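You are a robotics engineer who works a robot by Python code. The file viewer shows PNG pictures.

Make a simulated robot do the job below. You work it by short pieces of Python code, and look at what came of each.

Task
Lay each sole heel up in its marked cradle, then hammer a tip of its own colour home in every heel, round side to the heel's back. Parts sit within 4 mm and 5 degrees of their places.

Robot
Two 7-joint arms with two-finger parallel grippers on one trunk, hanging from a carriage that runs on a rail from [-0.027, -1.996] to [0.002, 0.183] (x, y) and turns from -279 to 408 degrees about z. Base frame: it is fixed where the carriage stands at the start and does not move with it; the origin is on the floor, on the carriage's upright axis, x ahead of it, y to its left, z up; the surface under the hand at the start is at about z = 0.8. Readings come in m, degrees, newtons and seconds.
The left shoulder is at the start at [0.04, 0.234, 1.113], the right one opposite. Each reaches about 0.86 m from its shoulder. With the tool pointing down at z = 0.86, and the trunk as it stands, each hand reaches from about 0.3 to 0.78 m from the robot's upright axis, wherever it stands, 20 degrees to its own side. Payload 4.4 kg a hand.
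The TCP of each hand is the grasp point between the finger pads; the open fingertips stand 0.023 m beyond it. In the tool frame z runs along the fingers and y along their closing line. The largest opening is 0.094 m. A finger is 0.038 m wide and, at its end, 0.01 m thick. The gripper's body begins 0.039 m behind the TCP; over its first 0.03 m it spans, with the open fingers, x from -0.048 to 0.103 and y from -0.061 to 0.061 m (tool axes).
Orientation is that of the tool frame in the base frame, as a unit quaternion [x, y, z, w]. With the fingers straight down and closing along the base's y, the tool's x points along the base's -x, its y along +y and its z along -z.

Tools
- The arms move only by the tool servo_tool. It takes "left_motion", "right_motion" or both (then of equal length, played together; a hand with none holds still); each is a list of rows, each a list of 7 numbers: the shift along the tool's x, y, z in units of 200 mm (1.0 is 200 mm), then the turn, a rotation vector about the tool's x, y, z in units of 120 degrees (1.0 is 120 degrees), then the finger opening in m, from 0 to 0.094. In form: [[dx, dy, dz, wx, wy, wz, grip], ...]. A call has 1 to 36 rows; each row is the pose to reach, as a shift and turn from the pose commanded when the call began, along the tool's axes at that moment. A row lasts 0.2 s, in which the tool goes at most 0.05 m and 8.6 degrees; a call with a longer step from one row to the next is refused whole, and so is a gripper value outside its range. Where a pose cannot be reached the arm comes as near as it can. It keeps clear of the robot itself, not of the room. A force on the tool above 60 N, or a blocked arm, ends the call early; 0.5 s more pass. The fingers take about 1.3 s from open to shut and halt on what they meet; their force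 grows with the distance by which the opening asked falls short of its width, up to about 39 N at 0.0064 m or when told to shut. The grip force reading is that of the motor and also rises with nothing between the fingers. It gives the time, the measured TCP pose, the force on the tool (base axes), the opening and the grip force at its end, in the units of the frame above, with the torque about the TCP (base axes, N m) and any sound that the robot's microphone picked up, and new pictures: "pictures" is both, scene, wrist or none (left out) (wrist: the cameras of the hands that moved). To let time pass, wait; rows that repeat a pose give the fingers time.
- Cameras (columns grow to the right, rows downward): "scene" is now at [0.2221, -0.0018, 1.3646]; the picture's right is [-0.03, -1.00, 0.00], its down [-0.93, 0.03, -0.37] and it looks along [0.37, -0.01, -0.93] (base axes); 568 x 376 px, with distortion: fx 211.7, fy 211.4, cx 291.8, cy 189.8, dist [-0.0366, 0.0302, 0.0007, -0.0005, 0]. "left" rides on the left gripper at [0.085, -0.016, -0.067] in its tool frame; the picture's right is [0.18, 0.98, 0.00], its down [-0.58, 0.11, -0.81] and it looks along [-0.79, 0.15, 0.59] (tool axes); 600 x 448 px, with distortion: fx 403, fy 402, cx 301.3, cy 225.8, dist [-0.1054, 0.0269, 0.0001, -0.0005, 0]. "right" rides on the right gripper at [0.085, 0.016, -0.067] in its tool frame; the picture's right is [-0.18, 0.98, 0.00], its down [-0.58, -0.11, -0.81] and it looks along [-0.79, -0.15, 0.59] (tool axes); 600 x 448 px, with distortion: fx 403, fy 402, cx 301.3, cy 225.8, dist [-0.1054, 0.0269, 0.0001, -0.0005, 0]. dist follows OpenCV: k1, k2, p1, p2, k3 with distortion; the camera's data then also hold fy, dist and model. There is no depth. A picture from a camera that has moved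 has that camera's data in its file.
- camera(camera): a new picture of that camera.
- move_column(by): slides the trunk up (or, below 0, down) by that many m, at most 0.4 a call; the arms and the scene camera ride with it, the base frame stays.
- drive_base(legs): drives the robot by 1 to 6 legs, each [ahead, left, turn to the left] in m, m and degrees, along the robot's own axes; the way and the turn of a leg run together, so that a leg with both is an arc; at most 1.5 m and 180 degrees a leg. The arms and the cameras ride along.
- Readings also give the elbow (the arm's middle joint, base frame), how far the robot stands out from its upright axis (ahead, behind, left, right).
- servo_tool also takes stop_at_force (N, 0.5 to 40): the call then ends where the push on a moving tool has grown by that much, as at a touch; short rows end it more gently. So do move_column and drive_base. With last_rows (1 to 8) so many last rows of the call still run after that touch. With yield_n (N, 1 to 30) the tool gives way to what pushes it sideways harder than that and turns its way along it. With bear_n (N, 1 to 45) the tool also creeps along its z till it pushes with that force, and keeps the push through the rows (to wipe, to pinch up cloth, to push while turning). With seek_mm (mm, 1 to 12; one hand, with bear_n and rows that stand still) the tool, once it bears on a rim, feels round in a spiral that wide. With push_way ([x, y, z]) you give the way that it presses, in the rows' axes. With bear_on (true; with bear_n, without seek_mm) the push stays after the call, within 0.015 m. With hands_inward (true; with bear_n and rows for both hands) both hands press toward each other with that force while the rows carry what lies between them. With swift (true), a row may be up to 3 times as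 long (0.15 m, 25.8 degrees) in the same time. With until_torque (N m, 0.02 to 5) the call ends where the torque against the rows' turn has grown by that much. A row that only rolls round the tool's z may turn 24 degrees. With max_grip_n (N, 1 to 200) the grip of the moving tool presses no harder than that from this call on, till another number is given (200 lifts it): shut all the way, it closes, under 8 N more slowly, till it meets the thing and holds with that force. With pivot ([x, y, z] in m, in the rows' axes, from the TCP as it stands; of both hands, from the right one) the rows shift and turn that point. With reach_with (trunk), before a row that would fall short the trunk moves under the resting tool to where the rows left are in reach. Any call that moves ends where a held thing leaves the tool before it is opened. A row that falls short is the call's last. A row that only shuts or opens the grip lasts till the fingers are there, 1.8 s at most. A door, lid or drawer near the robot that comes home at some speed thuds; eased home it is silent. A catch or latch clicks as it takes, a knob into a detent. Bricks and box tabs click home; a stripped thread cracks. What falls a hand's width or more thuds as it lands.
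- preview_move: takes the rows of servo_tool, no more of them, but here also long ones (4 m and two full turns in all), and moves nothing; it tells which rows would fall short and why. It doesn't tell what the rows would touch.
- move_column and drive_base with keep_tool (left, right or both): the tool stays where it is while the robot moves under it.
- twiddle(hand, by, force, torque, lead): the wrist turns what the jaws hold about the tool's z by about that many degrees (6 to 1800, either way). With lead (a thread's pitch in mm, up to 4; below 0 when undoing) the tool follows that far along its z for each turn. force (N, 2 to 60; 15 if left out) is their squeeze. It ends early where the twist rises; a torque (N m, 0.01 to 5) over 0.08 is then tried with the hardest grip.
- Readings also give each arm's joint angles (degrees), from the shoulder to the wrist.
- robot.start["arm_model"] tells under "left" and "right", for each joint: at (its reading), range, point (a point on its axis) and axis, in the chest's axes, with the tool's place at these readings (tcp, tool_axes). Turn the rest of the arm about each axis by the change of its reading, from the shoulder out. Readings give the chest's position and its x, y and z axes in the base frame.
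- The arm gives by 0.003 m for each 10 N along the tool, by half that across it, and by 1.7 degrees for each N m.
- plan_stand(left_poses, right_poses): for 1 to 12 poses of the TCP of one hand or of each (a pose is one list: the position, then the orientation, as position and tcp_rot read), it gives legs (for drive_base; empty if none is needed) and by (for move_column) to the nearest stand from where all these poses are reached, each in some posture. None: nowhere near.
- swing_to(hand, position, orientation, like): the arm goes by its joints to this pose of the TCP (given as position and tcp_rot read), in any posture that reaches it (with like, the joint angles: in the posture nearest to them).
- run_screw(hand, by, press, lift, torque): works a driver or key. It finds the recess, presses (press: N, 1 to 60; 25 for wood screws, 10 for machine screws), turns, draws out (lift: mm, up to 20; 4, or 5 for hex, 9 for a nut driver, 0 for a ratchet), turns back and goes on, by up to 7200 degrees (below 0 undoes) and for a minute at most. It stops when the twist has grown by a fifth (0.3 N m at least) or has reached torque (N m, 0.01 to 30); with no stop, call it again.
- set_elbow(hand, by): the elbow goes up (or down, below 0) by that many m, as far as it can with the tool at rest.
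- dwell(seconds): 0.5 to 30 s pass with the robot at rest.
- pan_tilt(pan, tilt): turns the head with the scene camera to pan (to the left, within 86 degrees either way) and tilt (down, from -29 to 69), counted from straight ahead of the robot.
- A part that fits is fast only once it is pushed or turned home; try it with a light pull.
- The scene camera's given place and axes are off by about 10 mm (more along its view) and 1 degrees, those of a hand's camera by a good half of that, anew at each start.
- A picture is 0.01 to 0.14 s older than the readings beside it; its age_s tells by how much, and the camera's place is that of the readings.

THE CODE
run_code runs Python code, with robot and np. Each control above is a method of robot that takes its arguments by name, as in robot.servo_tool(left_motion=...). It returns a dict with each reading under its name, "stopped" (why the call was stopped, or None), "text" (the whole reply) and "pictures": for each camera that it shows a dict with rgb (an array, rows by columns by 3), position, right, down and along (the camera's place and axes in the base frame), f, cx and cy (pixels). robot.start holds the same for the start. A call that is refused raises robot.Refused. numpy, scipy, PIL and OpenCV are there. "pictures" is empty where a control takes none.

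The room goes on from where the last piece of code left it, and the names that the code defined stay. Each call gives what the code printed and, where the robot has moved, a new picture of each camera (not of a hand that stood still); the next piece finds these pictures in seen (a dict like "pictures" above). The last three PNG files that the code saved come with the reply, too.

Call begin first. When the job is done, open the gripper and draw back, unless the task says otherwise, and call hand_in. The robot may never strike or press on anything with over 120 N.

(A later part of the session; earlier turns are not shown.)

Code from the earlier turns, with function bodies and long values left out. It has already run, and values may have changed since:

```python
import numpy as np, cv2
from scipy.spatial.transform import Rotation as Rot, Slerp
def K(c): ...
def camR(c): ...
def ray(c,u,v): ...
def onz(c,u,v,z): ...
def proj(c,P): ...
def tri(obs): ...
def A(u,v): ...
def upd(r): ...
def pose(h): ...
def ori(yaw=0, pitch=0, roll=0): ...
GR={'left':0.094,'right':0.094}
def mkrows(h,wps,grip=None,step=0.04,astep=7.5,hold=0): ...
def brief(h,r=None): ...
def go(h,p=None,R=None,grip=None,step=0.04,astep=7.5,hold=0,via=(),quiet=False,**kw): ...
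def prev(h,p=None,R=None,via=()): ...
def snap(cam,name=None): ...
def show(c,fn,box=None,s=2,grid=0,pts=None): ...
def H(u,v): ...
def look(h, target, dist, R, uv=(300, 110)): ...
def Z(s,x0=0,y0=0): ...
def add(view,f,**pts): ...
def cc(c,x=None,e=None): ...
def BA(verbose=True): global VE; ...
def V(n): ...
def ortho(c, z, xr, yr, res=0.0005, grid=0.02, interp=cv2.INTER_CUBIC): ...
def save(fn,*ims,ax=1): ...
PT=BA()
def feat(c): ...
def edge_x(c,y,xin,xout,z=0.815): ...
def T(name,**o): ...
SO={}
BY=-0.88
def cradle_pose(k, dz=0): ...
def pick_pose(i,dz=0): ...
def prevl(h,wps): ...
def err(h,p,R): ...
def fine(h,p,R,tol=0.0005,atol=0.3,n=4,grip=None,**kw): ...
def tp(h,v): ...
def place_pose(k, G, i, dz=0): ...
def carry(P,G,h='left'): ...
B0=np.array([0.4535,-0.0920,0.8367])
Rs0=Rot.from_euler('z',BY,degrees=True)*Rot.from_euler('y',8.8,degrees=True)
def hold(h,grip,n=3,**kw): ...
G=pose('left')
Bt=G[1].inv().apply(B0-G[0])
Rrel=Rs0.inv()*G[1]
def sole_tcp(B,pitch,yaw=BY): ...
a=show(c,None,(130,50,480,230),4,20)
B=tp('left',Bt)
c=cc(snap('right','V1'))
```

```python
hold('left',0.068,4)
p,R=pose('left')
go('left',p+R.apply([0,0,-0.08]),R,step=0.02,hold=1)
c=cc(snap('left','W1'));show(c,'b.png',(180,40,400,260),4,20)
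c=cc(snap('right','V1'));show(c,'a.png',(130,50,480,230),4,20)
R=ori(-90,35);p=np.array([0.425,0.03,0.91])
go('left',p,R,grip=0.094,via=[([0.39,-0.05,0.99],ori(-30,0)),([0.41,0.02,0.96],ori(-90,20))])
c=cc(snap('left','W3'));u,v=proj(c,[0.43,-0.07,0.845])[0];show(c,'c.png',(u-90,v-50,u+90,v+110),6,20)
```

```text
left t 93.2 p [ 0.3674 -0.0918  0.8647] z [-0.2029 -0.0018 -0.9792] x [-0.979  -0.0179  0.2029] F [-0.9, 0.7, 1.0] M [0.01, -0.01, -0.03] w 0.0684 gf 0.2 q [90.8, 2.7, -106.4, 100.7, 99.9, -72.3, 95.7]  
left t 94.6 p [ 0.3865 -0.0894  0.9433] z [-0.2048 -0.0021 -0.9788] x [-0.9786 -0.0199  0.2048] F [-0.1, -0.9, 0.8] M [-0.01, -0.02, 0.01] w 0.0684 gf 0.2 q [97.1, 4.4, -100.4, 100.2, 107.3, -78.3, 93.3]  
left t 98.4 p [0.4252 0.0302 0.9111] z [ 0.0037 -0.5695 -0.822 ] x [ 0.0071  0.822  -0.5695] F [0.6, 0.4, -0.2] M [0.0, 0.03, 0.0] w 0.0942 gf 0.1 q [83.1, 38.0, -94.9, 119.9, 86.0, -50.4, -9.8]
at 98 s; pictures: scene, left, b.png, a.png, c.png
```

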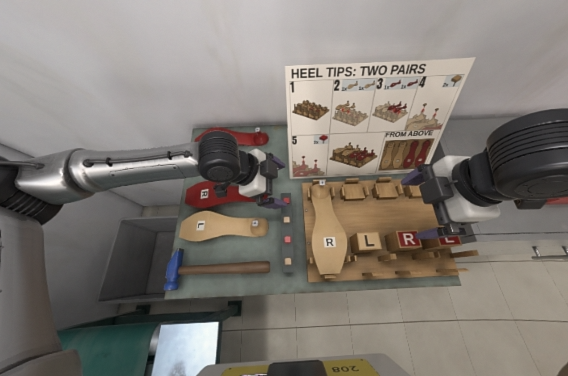

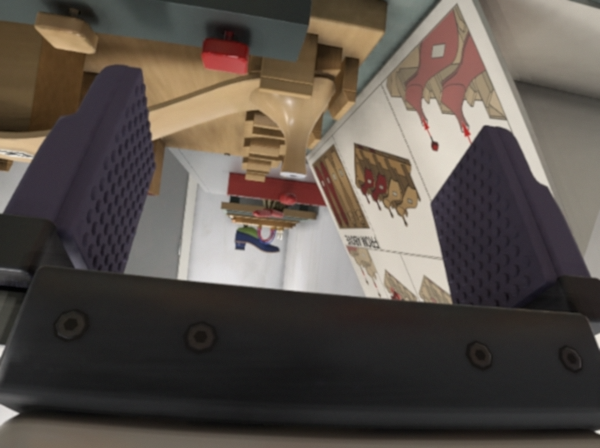

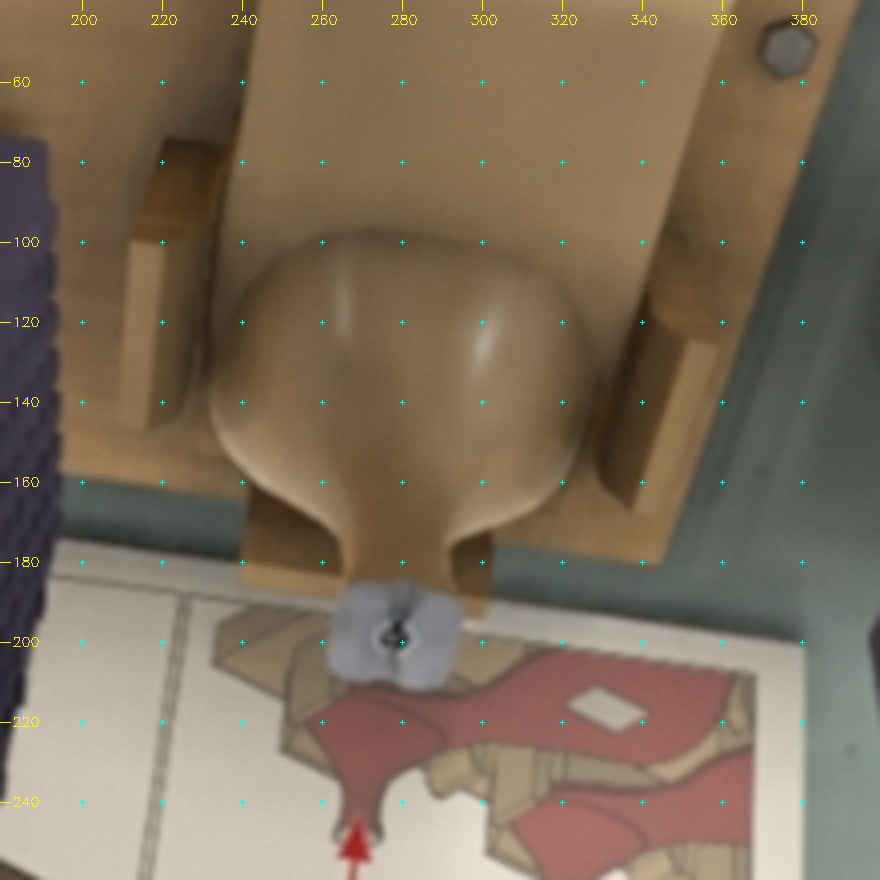

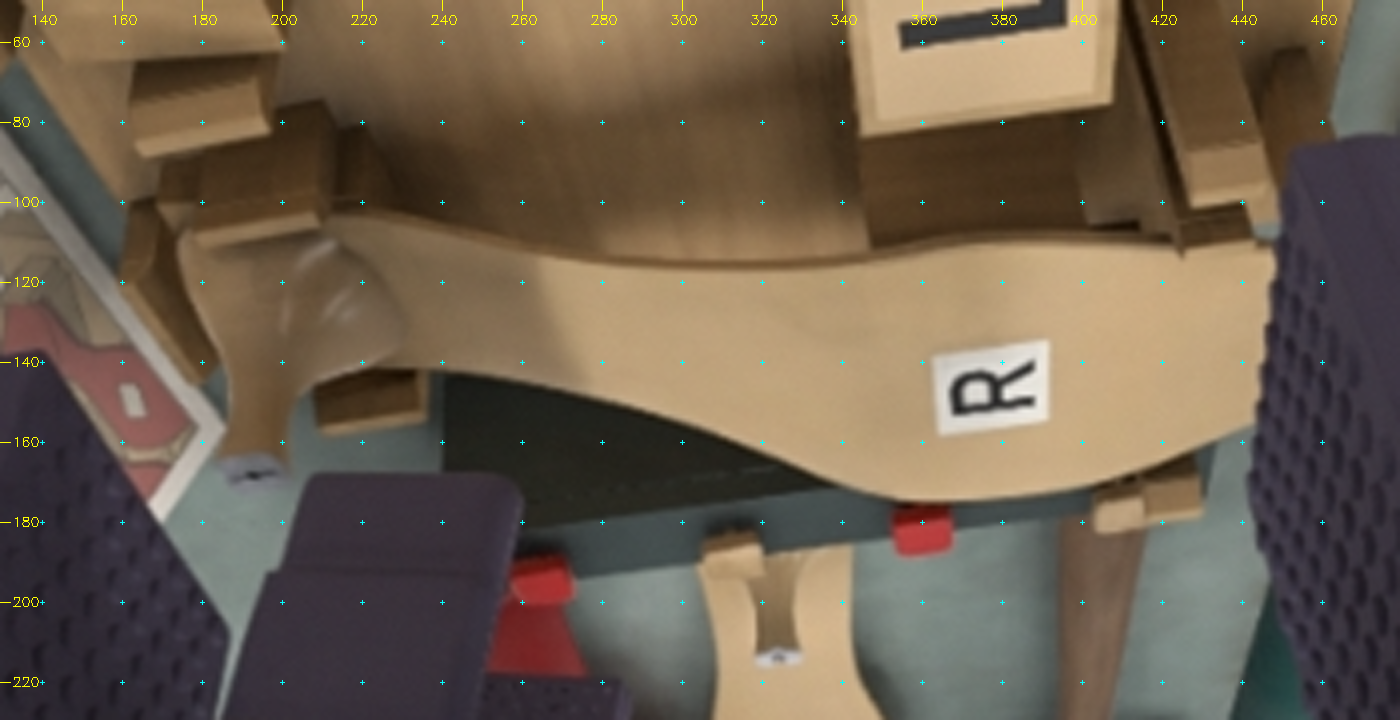

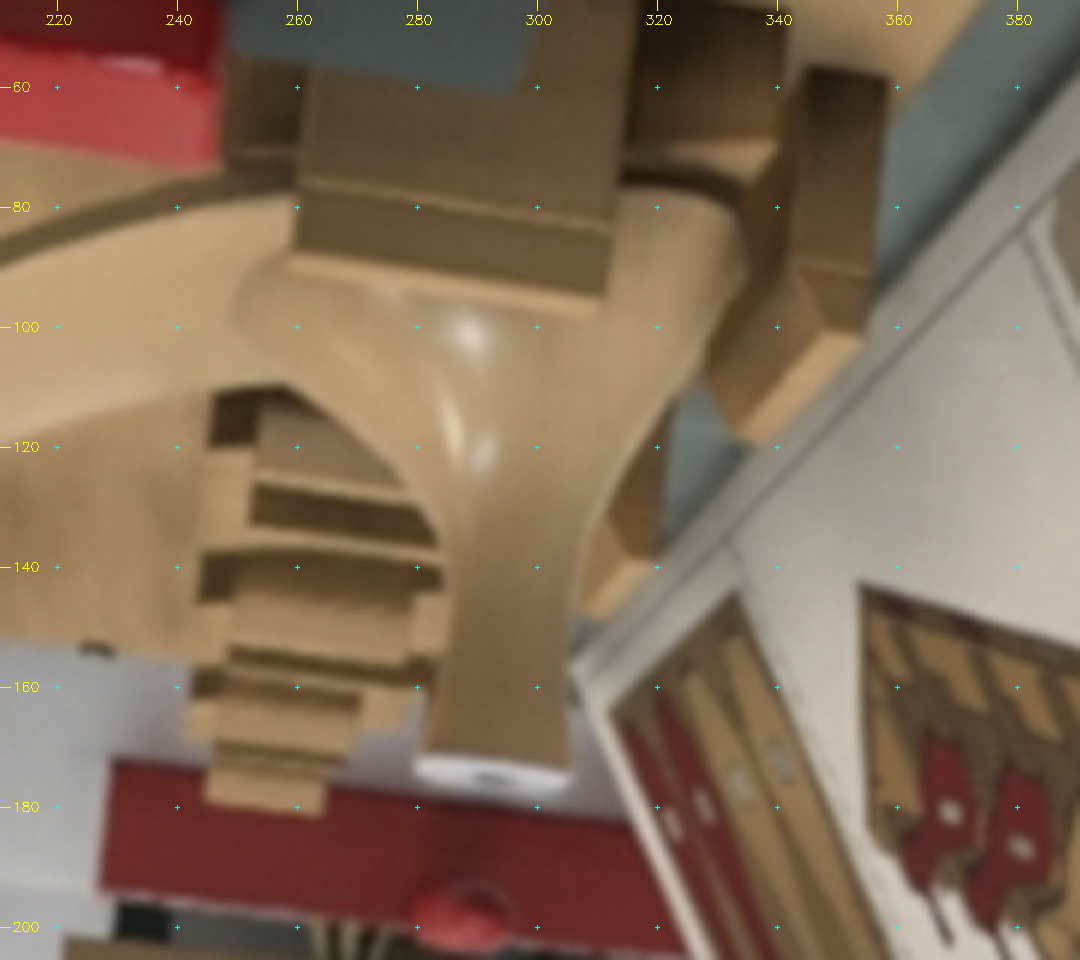

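```python
HOLE={1:T('hole1',W1=(278,198.5),W3=(292.5,175.3))}
T('hole1',W1=(278,198.5),W3=(292.5,175.3),V1=(193,167.8))
def pickinfo(i,side):
    s=SO[i]; Rs=Rot.from_euler('z',s['yaw'],degrees=True)
    B=s['hole']+Rs.apply([0.030,0,0]); B[2]=0.7998
    return B,Rs,B+Rs.apply([-0.089,-side*0.0017,0.0242]),ori(s['yaw']+side*2.2,0)
B0,Rs0,pg,Rg=pickinfo(4,-1);print(B0,pg)
go('left',pg+[0,0,0.10],Rg,grip=0.072,via=[([0.41,0.05,0.96],ori(-90,20))])
go('left',pg+[0,0,0.06],Rg,step=0.02,hold=1)
c=cc(snap('left','P4'));show(c,'a.png',(100,0,500,300),3,pts=proj(c,[PT['heel4'],PT['heel3']]))
go('left',pg+[0,0,0.012],Rg,step=0.015,hold=1);fine('left',pg+[0,0,0.012],Rg,n=2)
```

```text
hole1 [ 0.4328 -0.091   0.8846] 1.3
hole1 [ 0.4324 -0.0911  0.8843] 2.3
[0.3421 0.0577 0.7998] [0.3475 0.1466 0.824 ]
left t 100.1 p [0.3495 0.1455 0.923 ] z [-0.0017 -0.007  -1.    ] x [ 0.0834  0.9965 -0.0071] F [-0.4, 0.1, 0.7] M [-0.01, 0.02, -0.01] w 0.0719 gf 0.0 q [95.1, 43.0, -104.1, 135.8, 84.9, -79.4, -1.9]  
left t 100.8 p [0.3471 0.145  0.8853] z [-0.0027  0.0029 -1.    ] x [0.0735 0.9973 0.0027] F [0.1, -0.8, -0.5] M [0.03, 0.01, 0.01] w 0.0719 gf 0.1 q [90.6, 42.0, -107.0, 134.9, 78.5, -78.1, -0.2]  
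left t 101.9 p [0.3448 0.1471 0.833 ] z [-0.0027  0.0029 -1.    ] x [0.0834 0.9965 0.0027] F [1.3, 1.3, 0.8] M [-0.02, -0.01, 0.06] w 0.0719 gf 0.0 q [84.6, 41.5, -110.4, 132.3, 70.5, -75.5, -0.8]  
fine 1 [ 1.1 -0.9 -0.2] [ 0.51  0.47 -0.3 ]
at 103 s; pictures: scene, left, a.png
```

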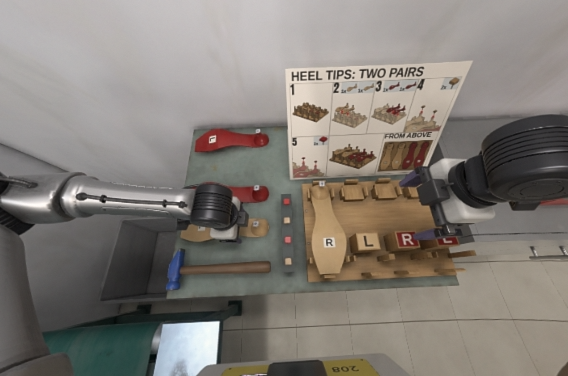

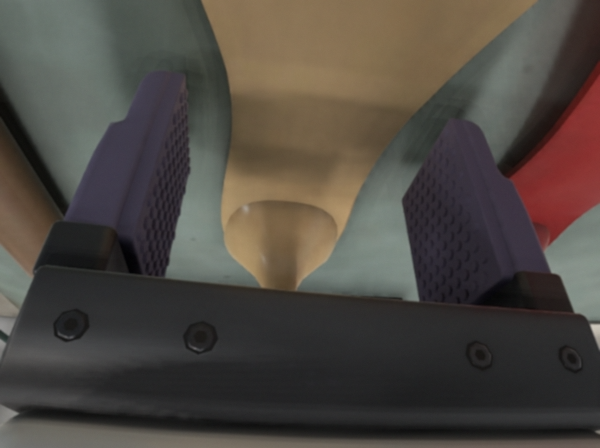

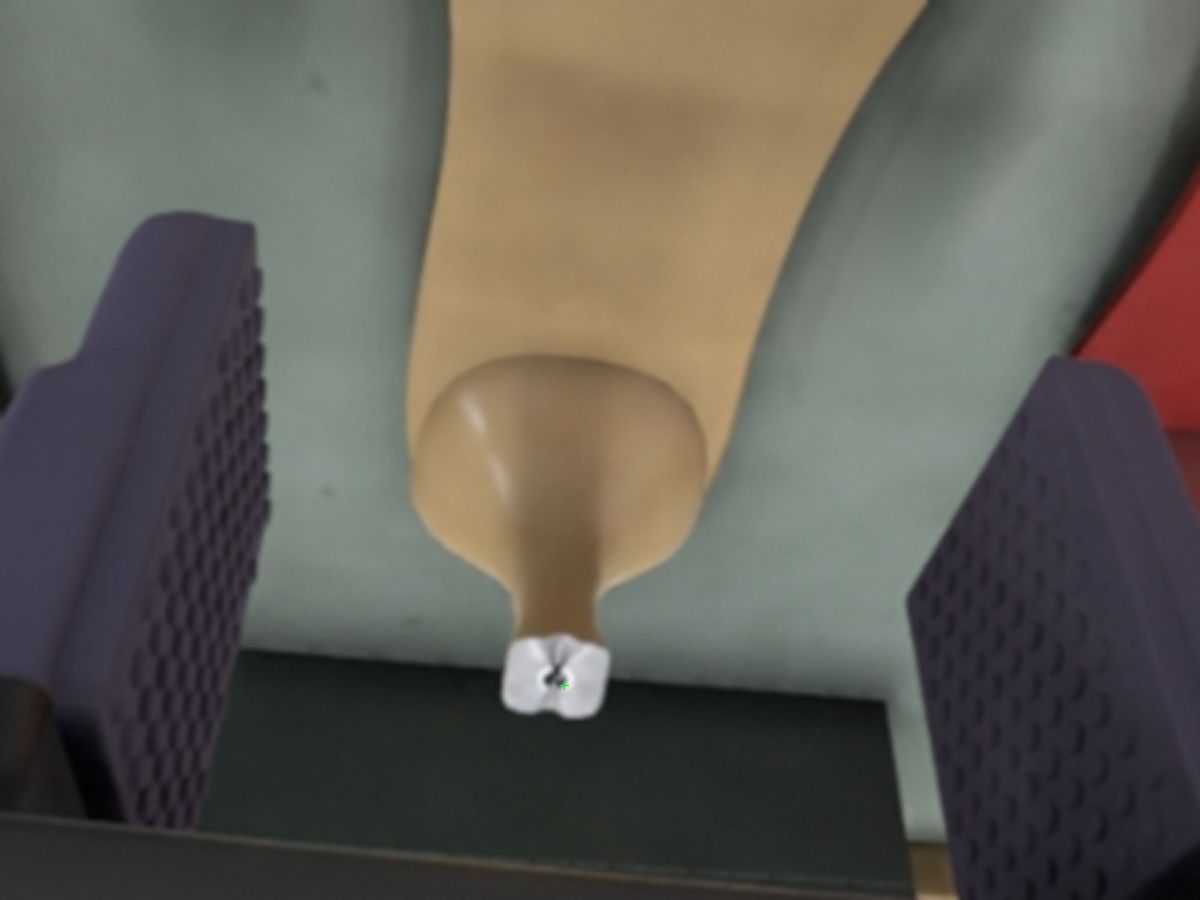

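```python
go('left',pg,Rg,step=0.002,hold=2,stop_at_force=4)
hold('left',0.040,5,max_grip_n=30)
G=pose('left'); Bt=G[1].inv().apply(B0-G[0]); Rrel=Rs0.inv()*G[1]; print(Bt)
Bt[1]=-0.0017-0.089*np.sin(np.radians(2.2))
print(Bt)
p,R=G
go('left',p+[0,0,0.03],R,step=0.01)
go('right',[0.325,-0.36,1.03],ori(90,12),quiet=True)
go('left',[0.38,0.146,0.99],R,via=[([p[0],p[1],0.97],R)],step=0.03)
def Bk(k,dx,z): 
    b=np.array([0.4523,-0.0912,0])+Rot.from_euler('z',BY,degrees=True).apply([dx,-0.094*(k-1),0]); b[2]=z; return b
pc,Rc=sole_tcp(Bk(2,-0.002,0.95),15.5)
go('left',pc,Rc,step=0.03,astep=6)
go('left',*sole_tcp(Bk(2,-0.002,0.857),15.5),step=0.02,hold=1);fine('left',*sole_tcp(Bk(2,-0.002,0.857),15.5),n=2)
def check(names):
    p,R=pose('left'); Rs=R*Rrel.inv(); P=tp('left',Bt)+Rs.apply(Rs0.inv().apply(np.array([PT[n] for n in names])-B0))
    ref=[PT[n] for n in('B3FR','B3NR','B3NL','B3FL','scB')]
    s=cc(snap('scene','Sx'));u,v=proj(s,P[0])[0]
    show(s,'b.png',(u-55,v-45,u+55,v+55),9,pts=proj(s,list(P)+ref))
    c=cc(snap('right','V1'));show(c,'a.png',(130,50,480,230),4,pts=proj(c,list(P)+ref+[tp('left',Bt)]))
check(['l4a','l4b','l4c','l4d','toe4a','toe4b','heel4'])
```

```text
left t 105.2 p [0.3457 0.1452 0.8255] z [-0.0027  0.0029 -1.    ] x [0.0834 0.9965 0.0027] F [-0.6, 0.3, 0.2] M [0.02, -0.03, -0.01] w 0.0719 gf 0.1 q [84.5, 40.6, -111.7, 131.3, 69.7, -74.4, -0.3]  
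left t 107.4 p [0.3457 0.1451 0.8255] z [-0.0027  0.0029 -1.    ] x [0.0834 0.9965 0.0027] F [0.2, -0.5, 0.2] M [0.0, 0.01, 0.01] w 0.0495 gf 26.5 q [84.5, 40.6, -111.7, 131.3, 69.7, -74.4, -0.3]  
[-0.0874  0.0038  0.0255]
[-0.0874 -0.0051  0.0255]
left t 108.6 p [0.3466 0.1463 0.8537] z [-0.0027  0.0029 -1.    ] x [0.0834 0.9965 0.0027] F [-0.3, -0.4, -1.0] M [-0.02, -0.02, 0.03] w 0.0495 gf 26.1 q [87.4, 41.6, -109.5, 133.3, 73.8, -76.2, -0.7]  
left t 111.3 p [0.3806 0.1492 0.9925] z [-0.0027  0.0029 -1.    ] x [0.0834 0.9965 0.0027] F [0.1, 0.0, -1.1] M [-0.02, 0.02, -0.01] w 0.0495 gf 26.8 q [102.4, 43.3, -98.3, 130.2, 97.3, -84.6, -8.7]  
left t 115.0 p [ 0.3718 -0.1777  0.9969] z [-0.2716  0.0006 -0.9624] x [-0.9613  0.0484  0.2713] F [0.1, 0.1, -0.7] M [0.04, -0.04, -0.03] w 0.0495 gf 26.3 q [102.7, -9.1, -99.0, 85.0, 119.6, -80.4, 86.4]  
left t 116.6 p [ 0.3733 -0.1757  0.9049] z [-0.2717 -0.0034 -0.9624] x [-0.9605  0.063   0.2709] F [0.6, 0.3, -1.3] M [0.01, 0.03, -0.01] w 0.0495 gf 27.0 q [94.8, -10.2, -106.6, 84.4, 113.1, -72.9, 84.5]  
fine 1 [ 0.4 -0.1 -0.2] [-0.1   0.14  0.24]
at 118 s; pictures: scene, right, left, b.png, a.png
```

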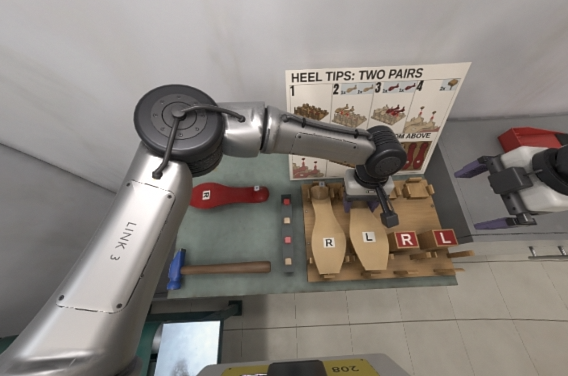

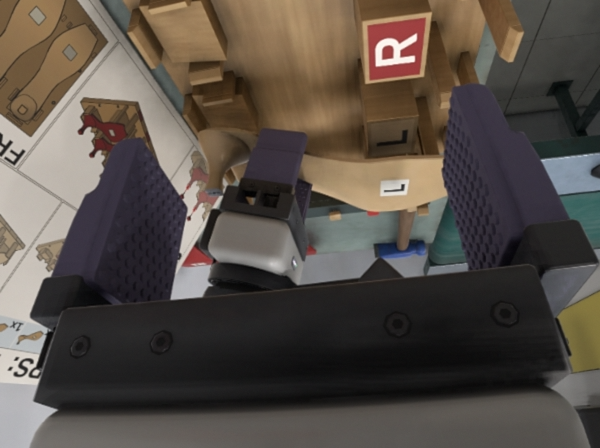

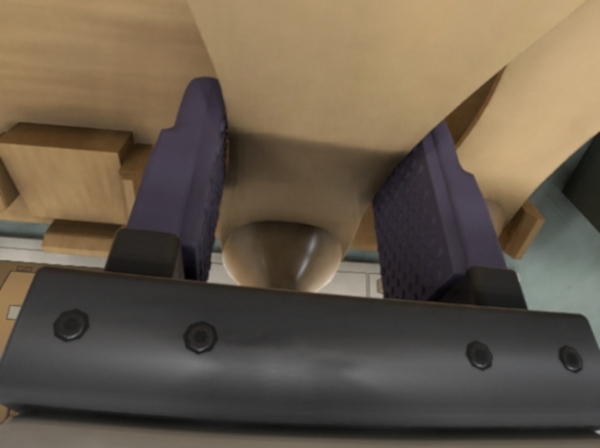

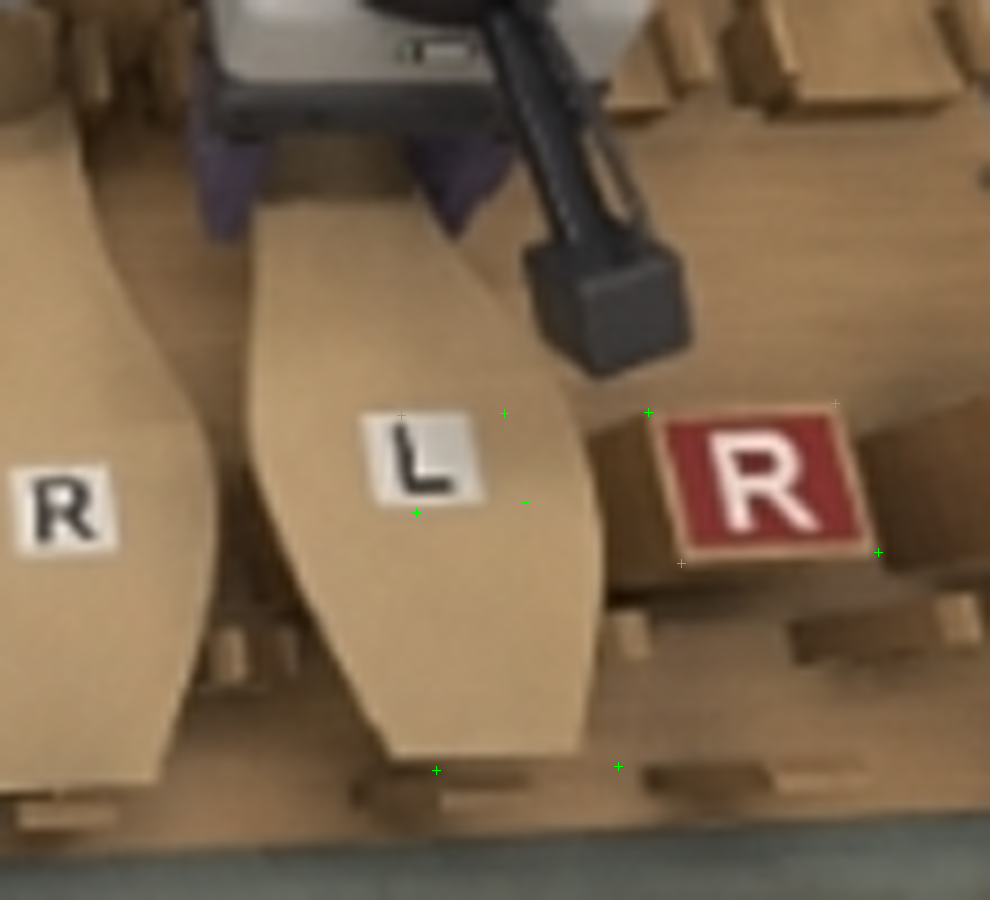

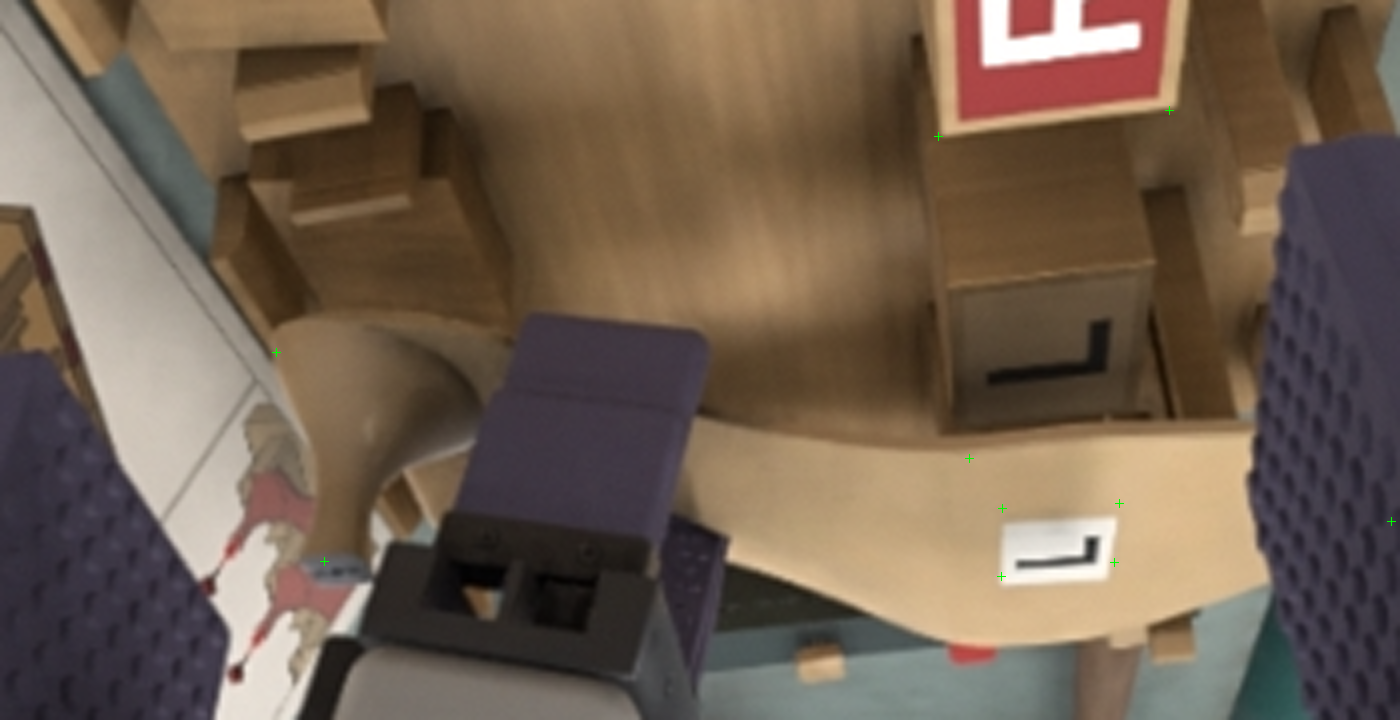

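```python
Bt[1]=0.0035
go('left',*sole_tcp(Bk(2,-0.002,0.848),15.5),step=0.005,hold=1);fine('left',*sole_tcp(Bk(2,-0.002,0.848),15.5),n=2)
check(['l4a','l4b','l4c','l4d','toe4a','toe4b','heel4'])
```

```text
left t 118.8 p [ 0.3698 -0.1846  0.8958] z [-0.2676  0.0061 -0.9635] x [-0.9617  0.0597  0.2674] F [0.5, -0.5, -0.9] M [-0.02, -0.04, -0.01] w 0.0495 gf 27.3 q [93.9, -11.8, -107.1, 82.9, 112.6, -72.9, 84.8]  
fine 1 [ 1.1 -0.7  0.6] [ 0.3   0.01 -0.16]
at 120 s; pictures: scene, left, b.png, a.png
```

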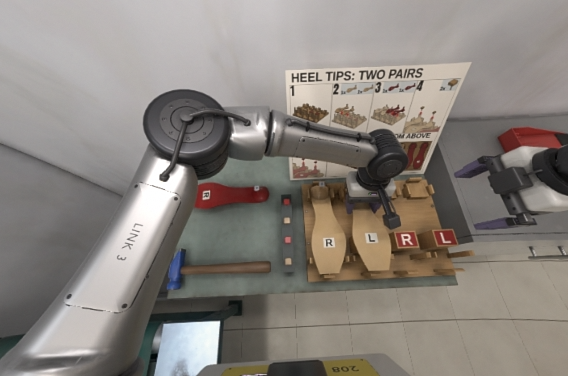

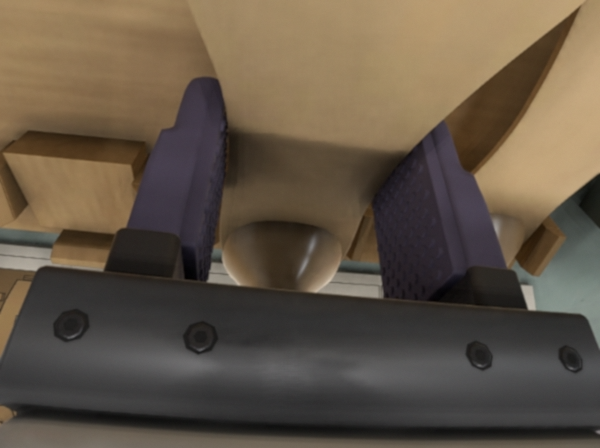

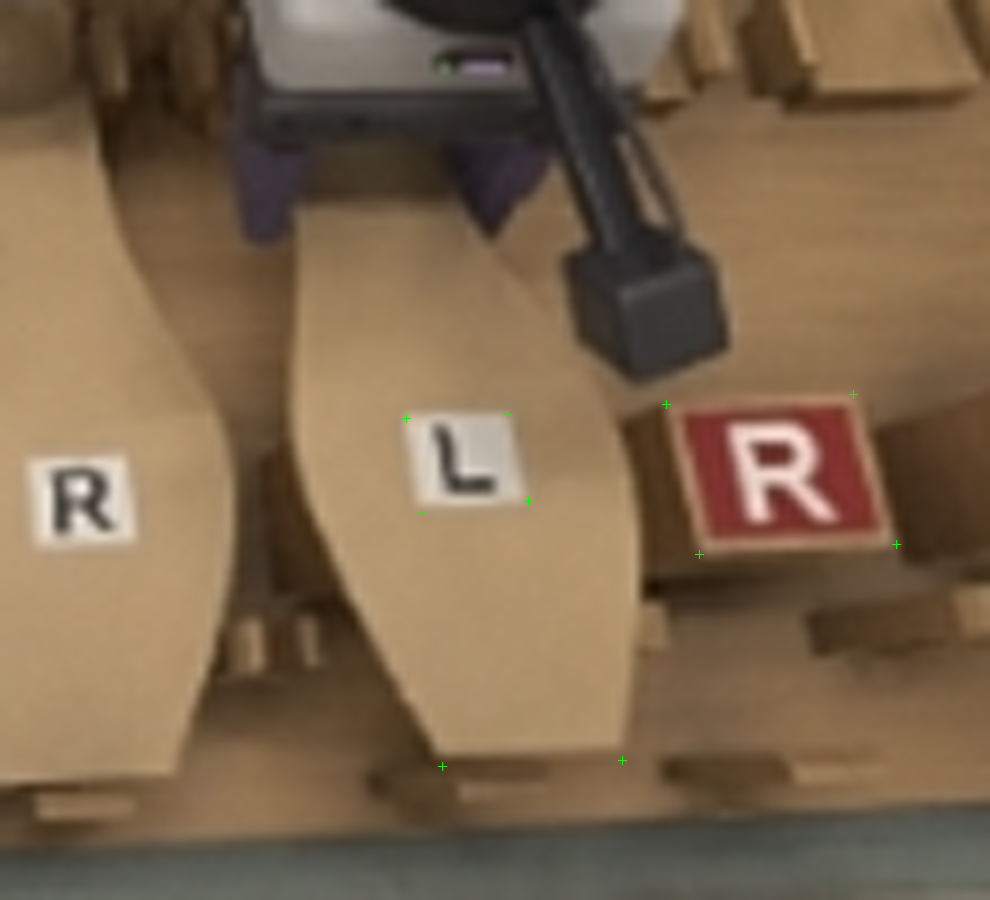

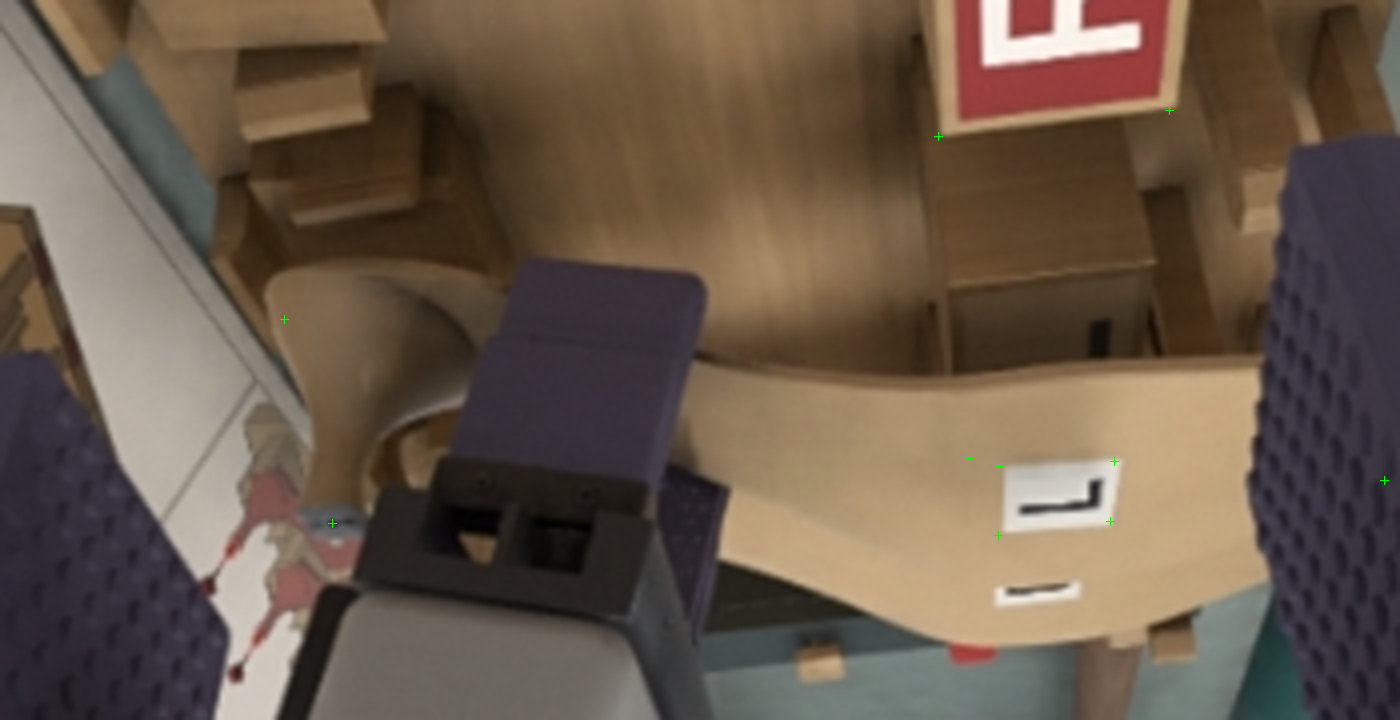

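```python
def seat(k):
    go('left',*sole_tcp(Bk(k,-0.002,0.837),15.5),step=0.002,hold=2,stop_at_force=4); print('B',tp('left',Bt)-Bk(k,0,0.828))
    go('left',*sole_tcp(Bk(k,-0.0012,0.8280),15.5),step=0.0015,hold=2,stop_at_force=4); print('B',tp('left',Bt)-Bk(k,0,0.828))
    B=tp('left',Bt)
    if B[2]<0.8310:
        go('left',*sole_tcp(Bk(k,0,0.8278),11.8),step=0.001,astep=0.5,hold=2,stop_at_force=4); print('B',tp('left',Bt)-Bk(k,0,0.828))
seat(2)
check(['l4a','l4b','l4c','l4d','toe4a','toe4b','heel4'])
```

```text
left t 121.5 p [ 0.3704 -0.1849  0.8851] z [-0.2771  0.0047 -0.9608] x [-0.9589  0.0619  0.2769] F [0.6, 0.2, -0.7] M [0.0, -0.05, 0.03] w 0.0495 gf 26.7 q [92.5, -12.1, -107.6, 81.8, 112.1, -72.7, 84.1]  
B [-0.0035 -0.0015  0.0084]
left t 123.8 p [ 0.372  -0.1839  0.8764] z [-0.2655  0.005  -0.9641] x [-0.9628  0.0518  0.2653] F [0.1, 0.2, -1.0] M [0.01, -0.04, 0.04] w 0.0495 gf 27.2 q [91.9, -12.2, -108.3, 81.8, 110.9, -71.9, 84.8] STOP stopped in row 9 (left hand): the force on the tool changed by as much as was asked; the commanded pose now lies on the row's line, as far along as the tool got
B [-0.0013  0.0004  0.0006]
left t 126.0 p [ 0.3697 -0.1834  0.8722] z [-0.2147  0.0034 -0.9767] x [-0.9754  0.0499  0.2146] F [-1.5, 0.6, 0.1] M [-0.01, 0.0, 0.05] w 0.0495 gf 26.6 q [92.7, -12.6, -109.4, 83.4, 108.3, -70.2, 87.3] STOP stopped in row 9 (left hand): the force on the tool changed by as much as was asked; the commanded pose now lies on the row's line, as far along as the tool got
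B [-0.0012  0.001   0.0006]
at 126 s; pictures: scene, left, b.png, a.png
```

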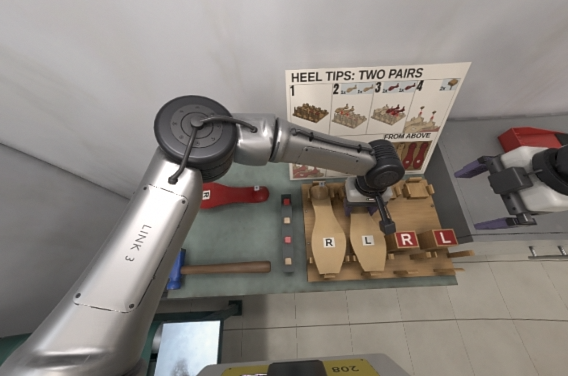

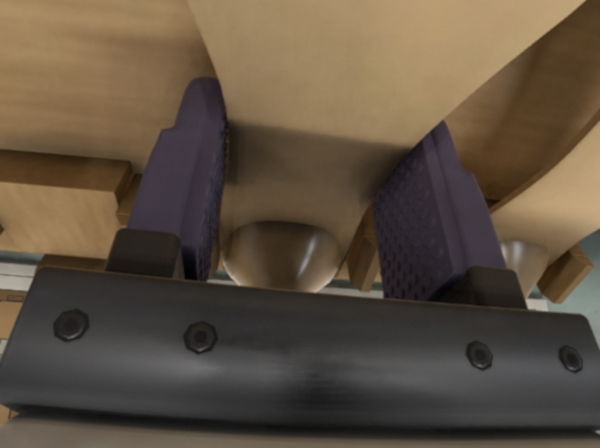

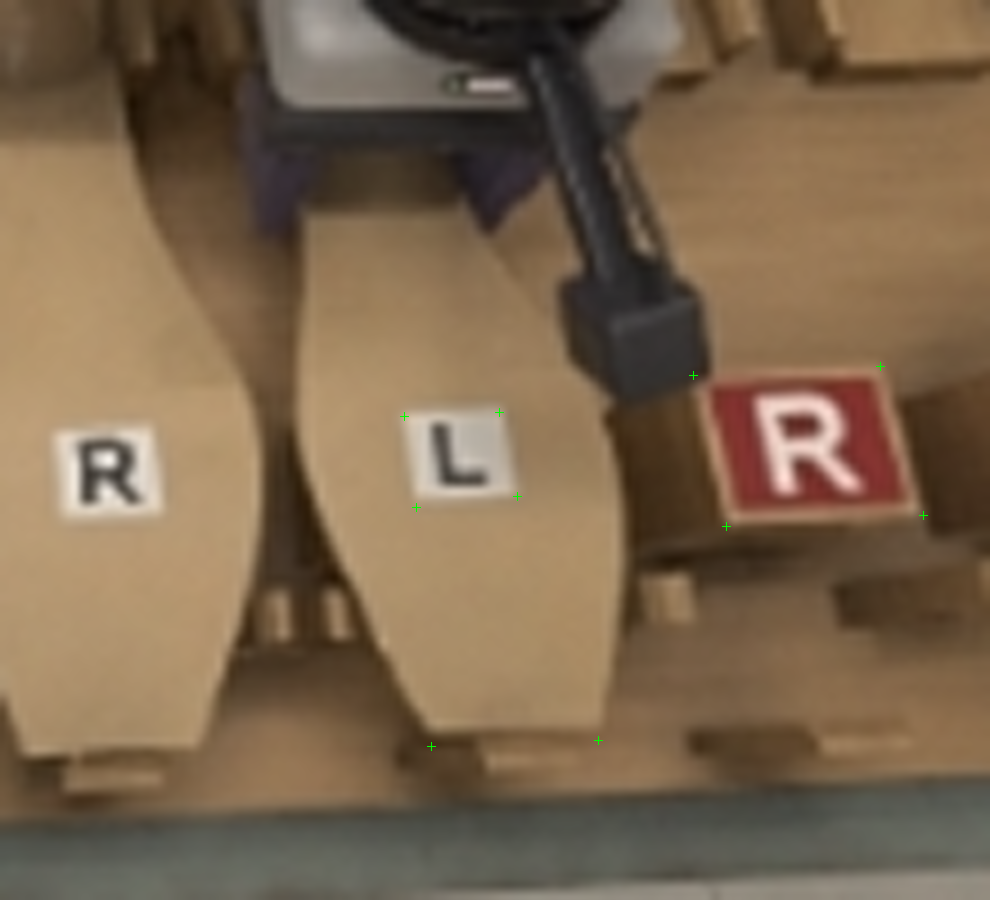

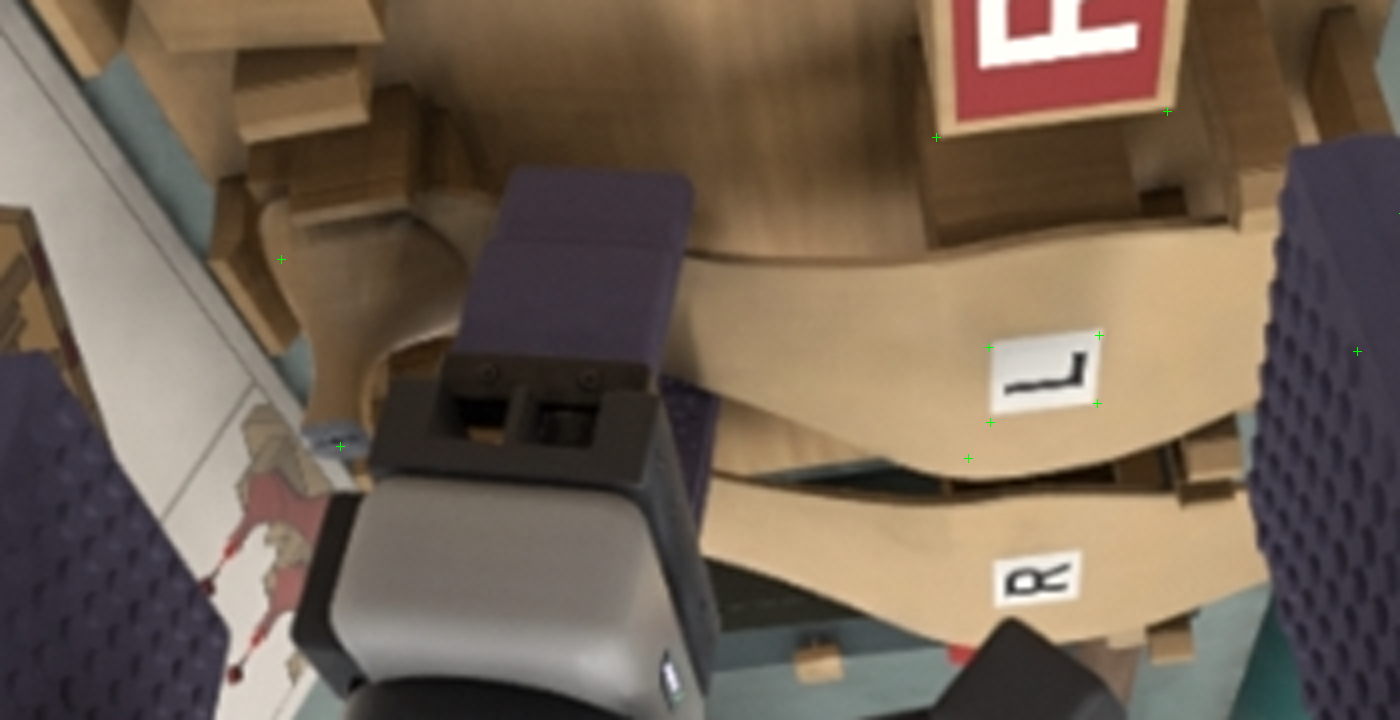

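```python
hold('left',0.068,4)
p,R=pose('left')
go('left',p+R.apply([0,0,-0.085]),R,step=0.02,hold=1)
c=cc(snap('left','W5'));show(c,'b.png',(180,40,400,260),4,20)
go('left',[0.39,-0.02,1.0],ori(-50,0),grip=0.094,via=[([0.39,-0.15,1.0],ori(0,-10))])
c=cc(snap('left','W6'));show(c,'c.png',(0,0,600,300),2.5,20)
c=cc(snap('right','V2'));show(c,'a.png',(130,50,480,230),4,20)
```

```text
left t 127.4 p [ 0.3697 -0.1834  0.8722] z [-0.2147  0.0034 -0.9767] x [-0.9754  0.0499  0.2146] F [-0.6, 0.4, 0.4] M [0.01, 0.0, 0.02] w 0.0682 gf 0.1 q [92.7, -12.5, -109.4, 83.5, 108.3, -70.2, 87.3]  
left t 129.0 p [ 0.3897 -0.1861  0.9569] z [-0.2147  0.0034 -0.9767] x [-0.9754  0.0499  0.2146] F [-0.7, 0.1, 1.4] M [-0.03, -0.01, 0.03] w 0.0682 gf 0.1 q [99.2, -11.2, -102.7, 82.0, 114.0, -77.4, 85.1]  
left t 131.2 p [ 0.3897 -0.0184  0.999 ] z [ 0.0054 -0.0026 -1.    ] x [-0.6386  0.7695 -0.0054] F [0.4, -1.0, 0.7] M [-0.02, 0.03, 0.01] w 0.0943 gf 0.1 q [104.9, 15.4, -100.3, 115.1, 100.3, -78.3, 47.1]
at 131 s; pictures: scene, left, b.png, c.png, a.png
```

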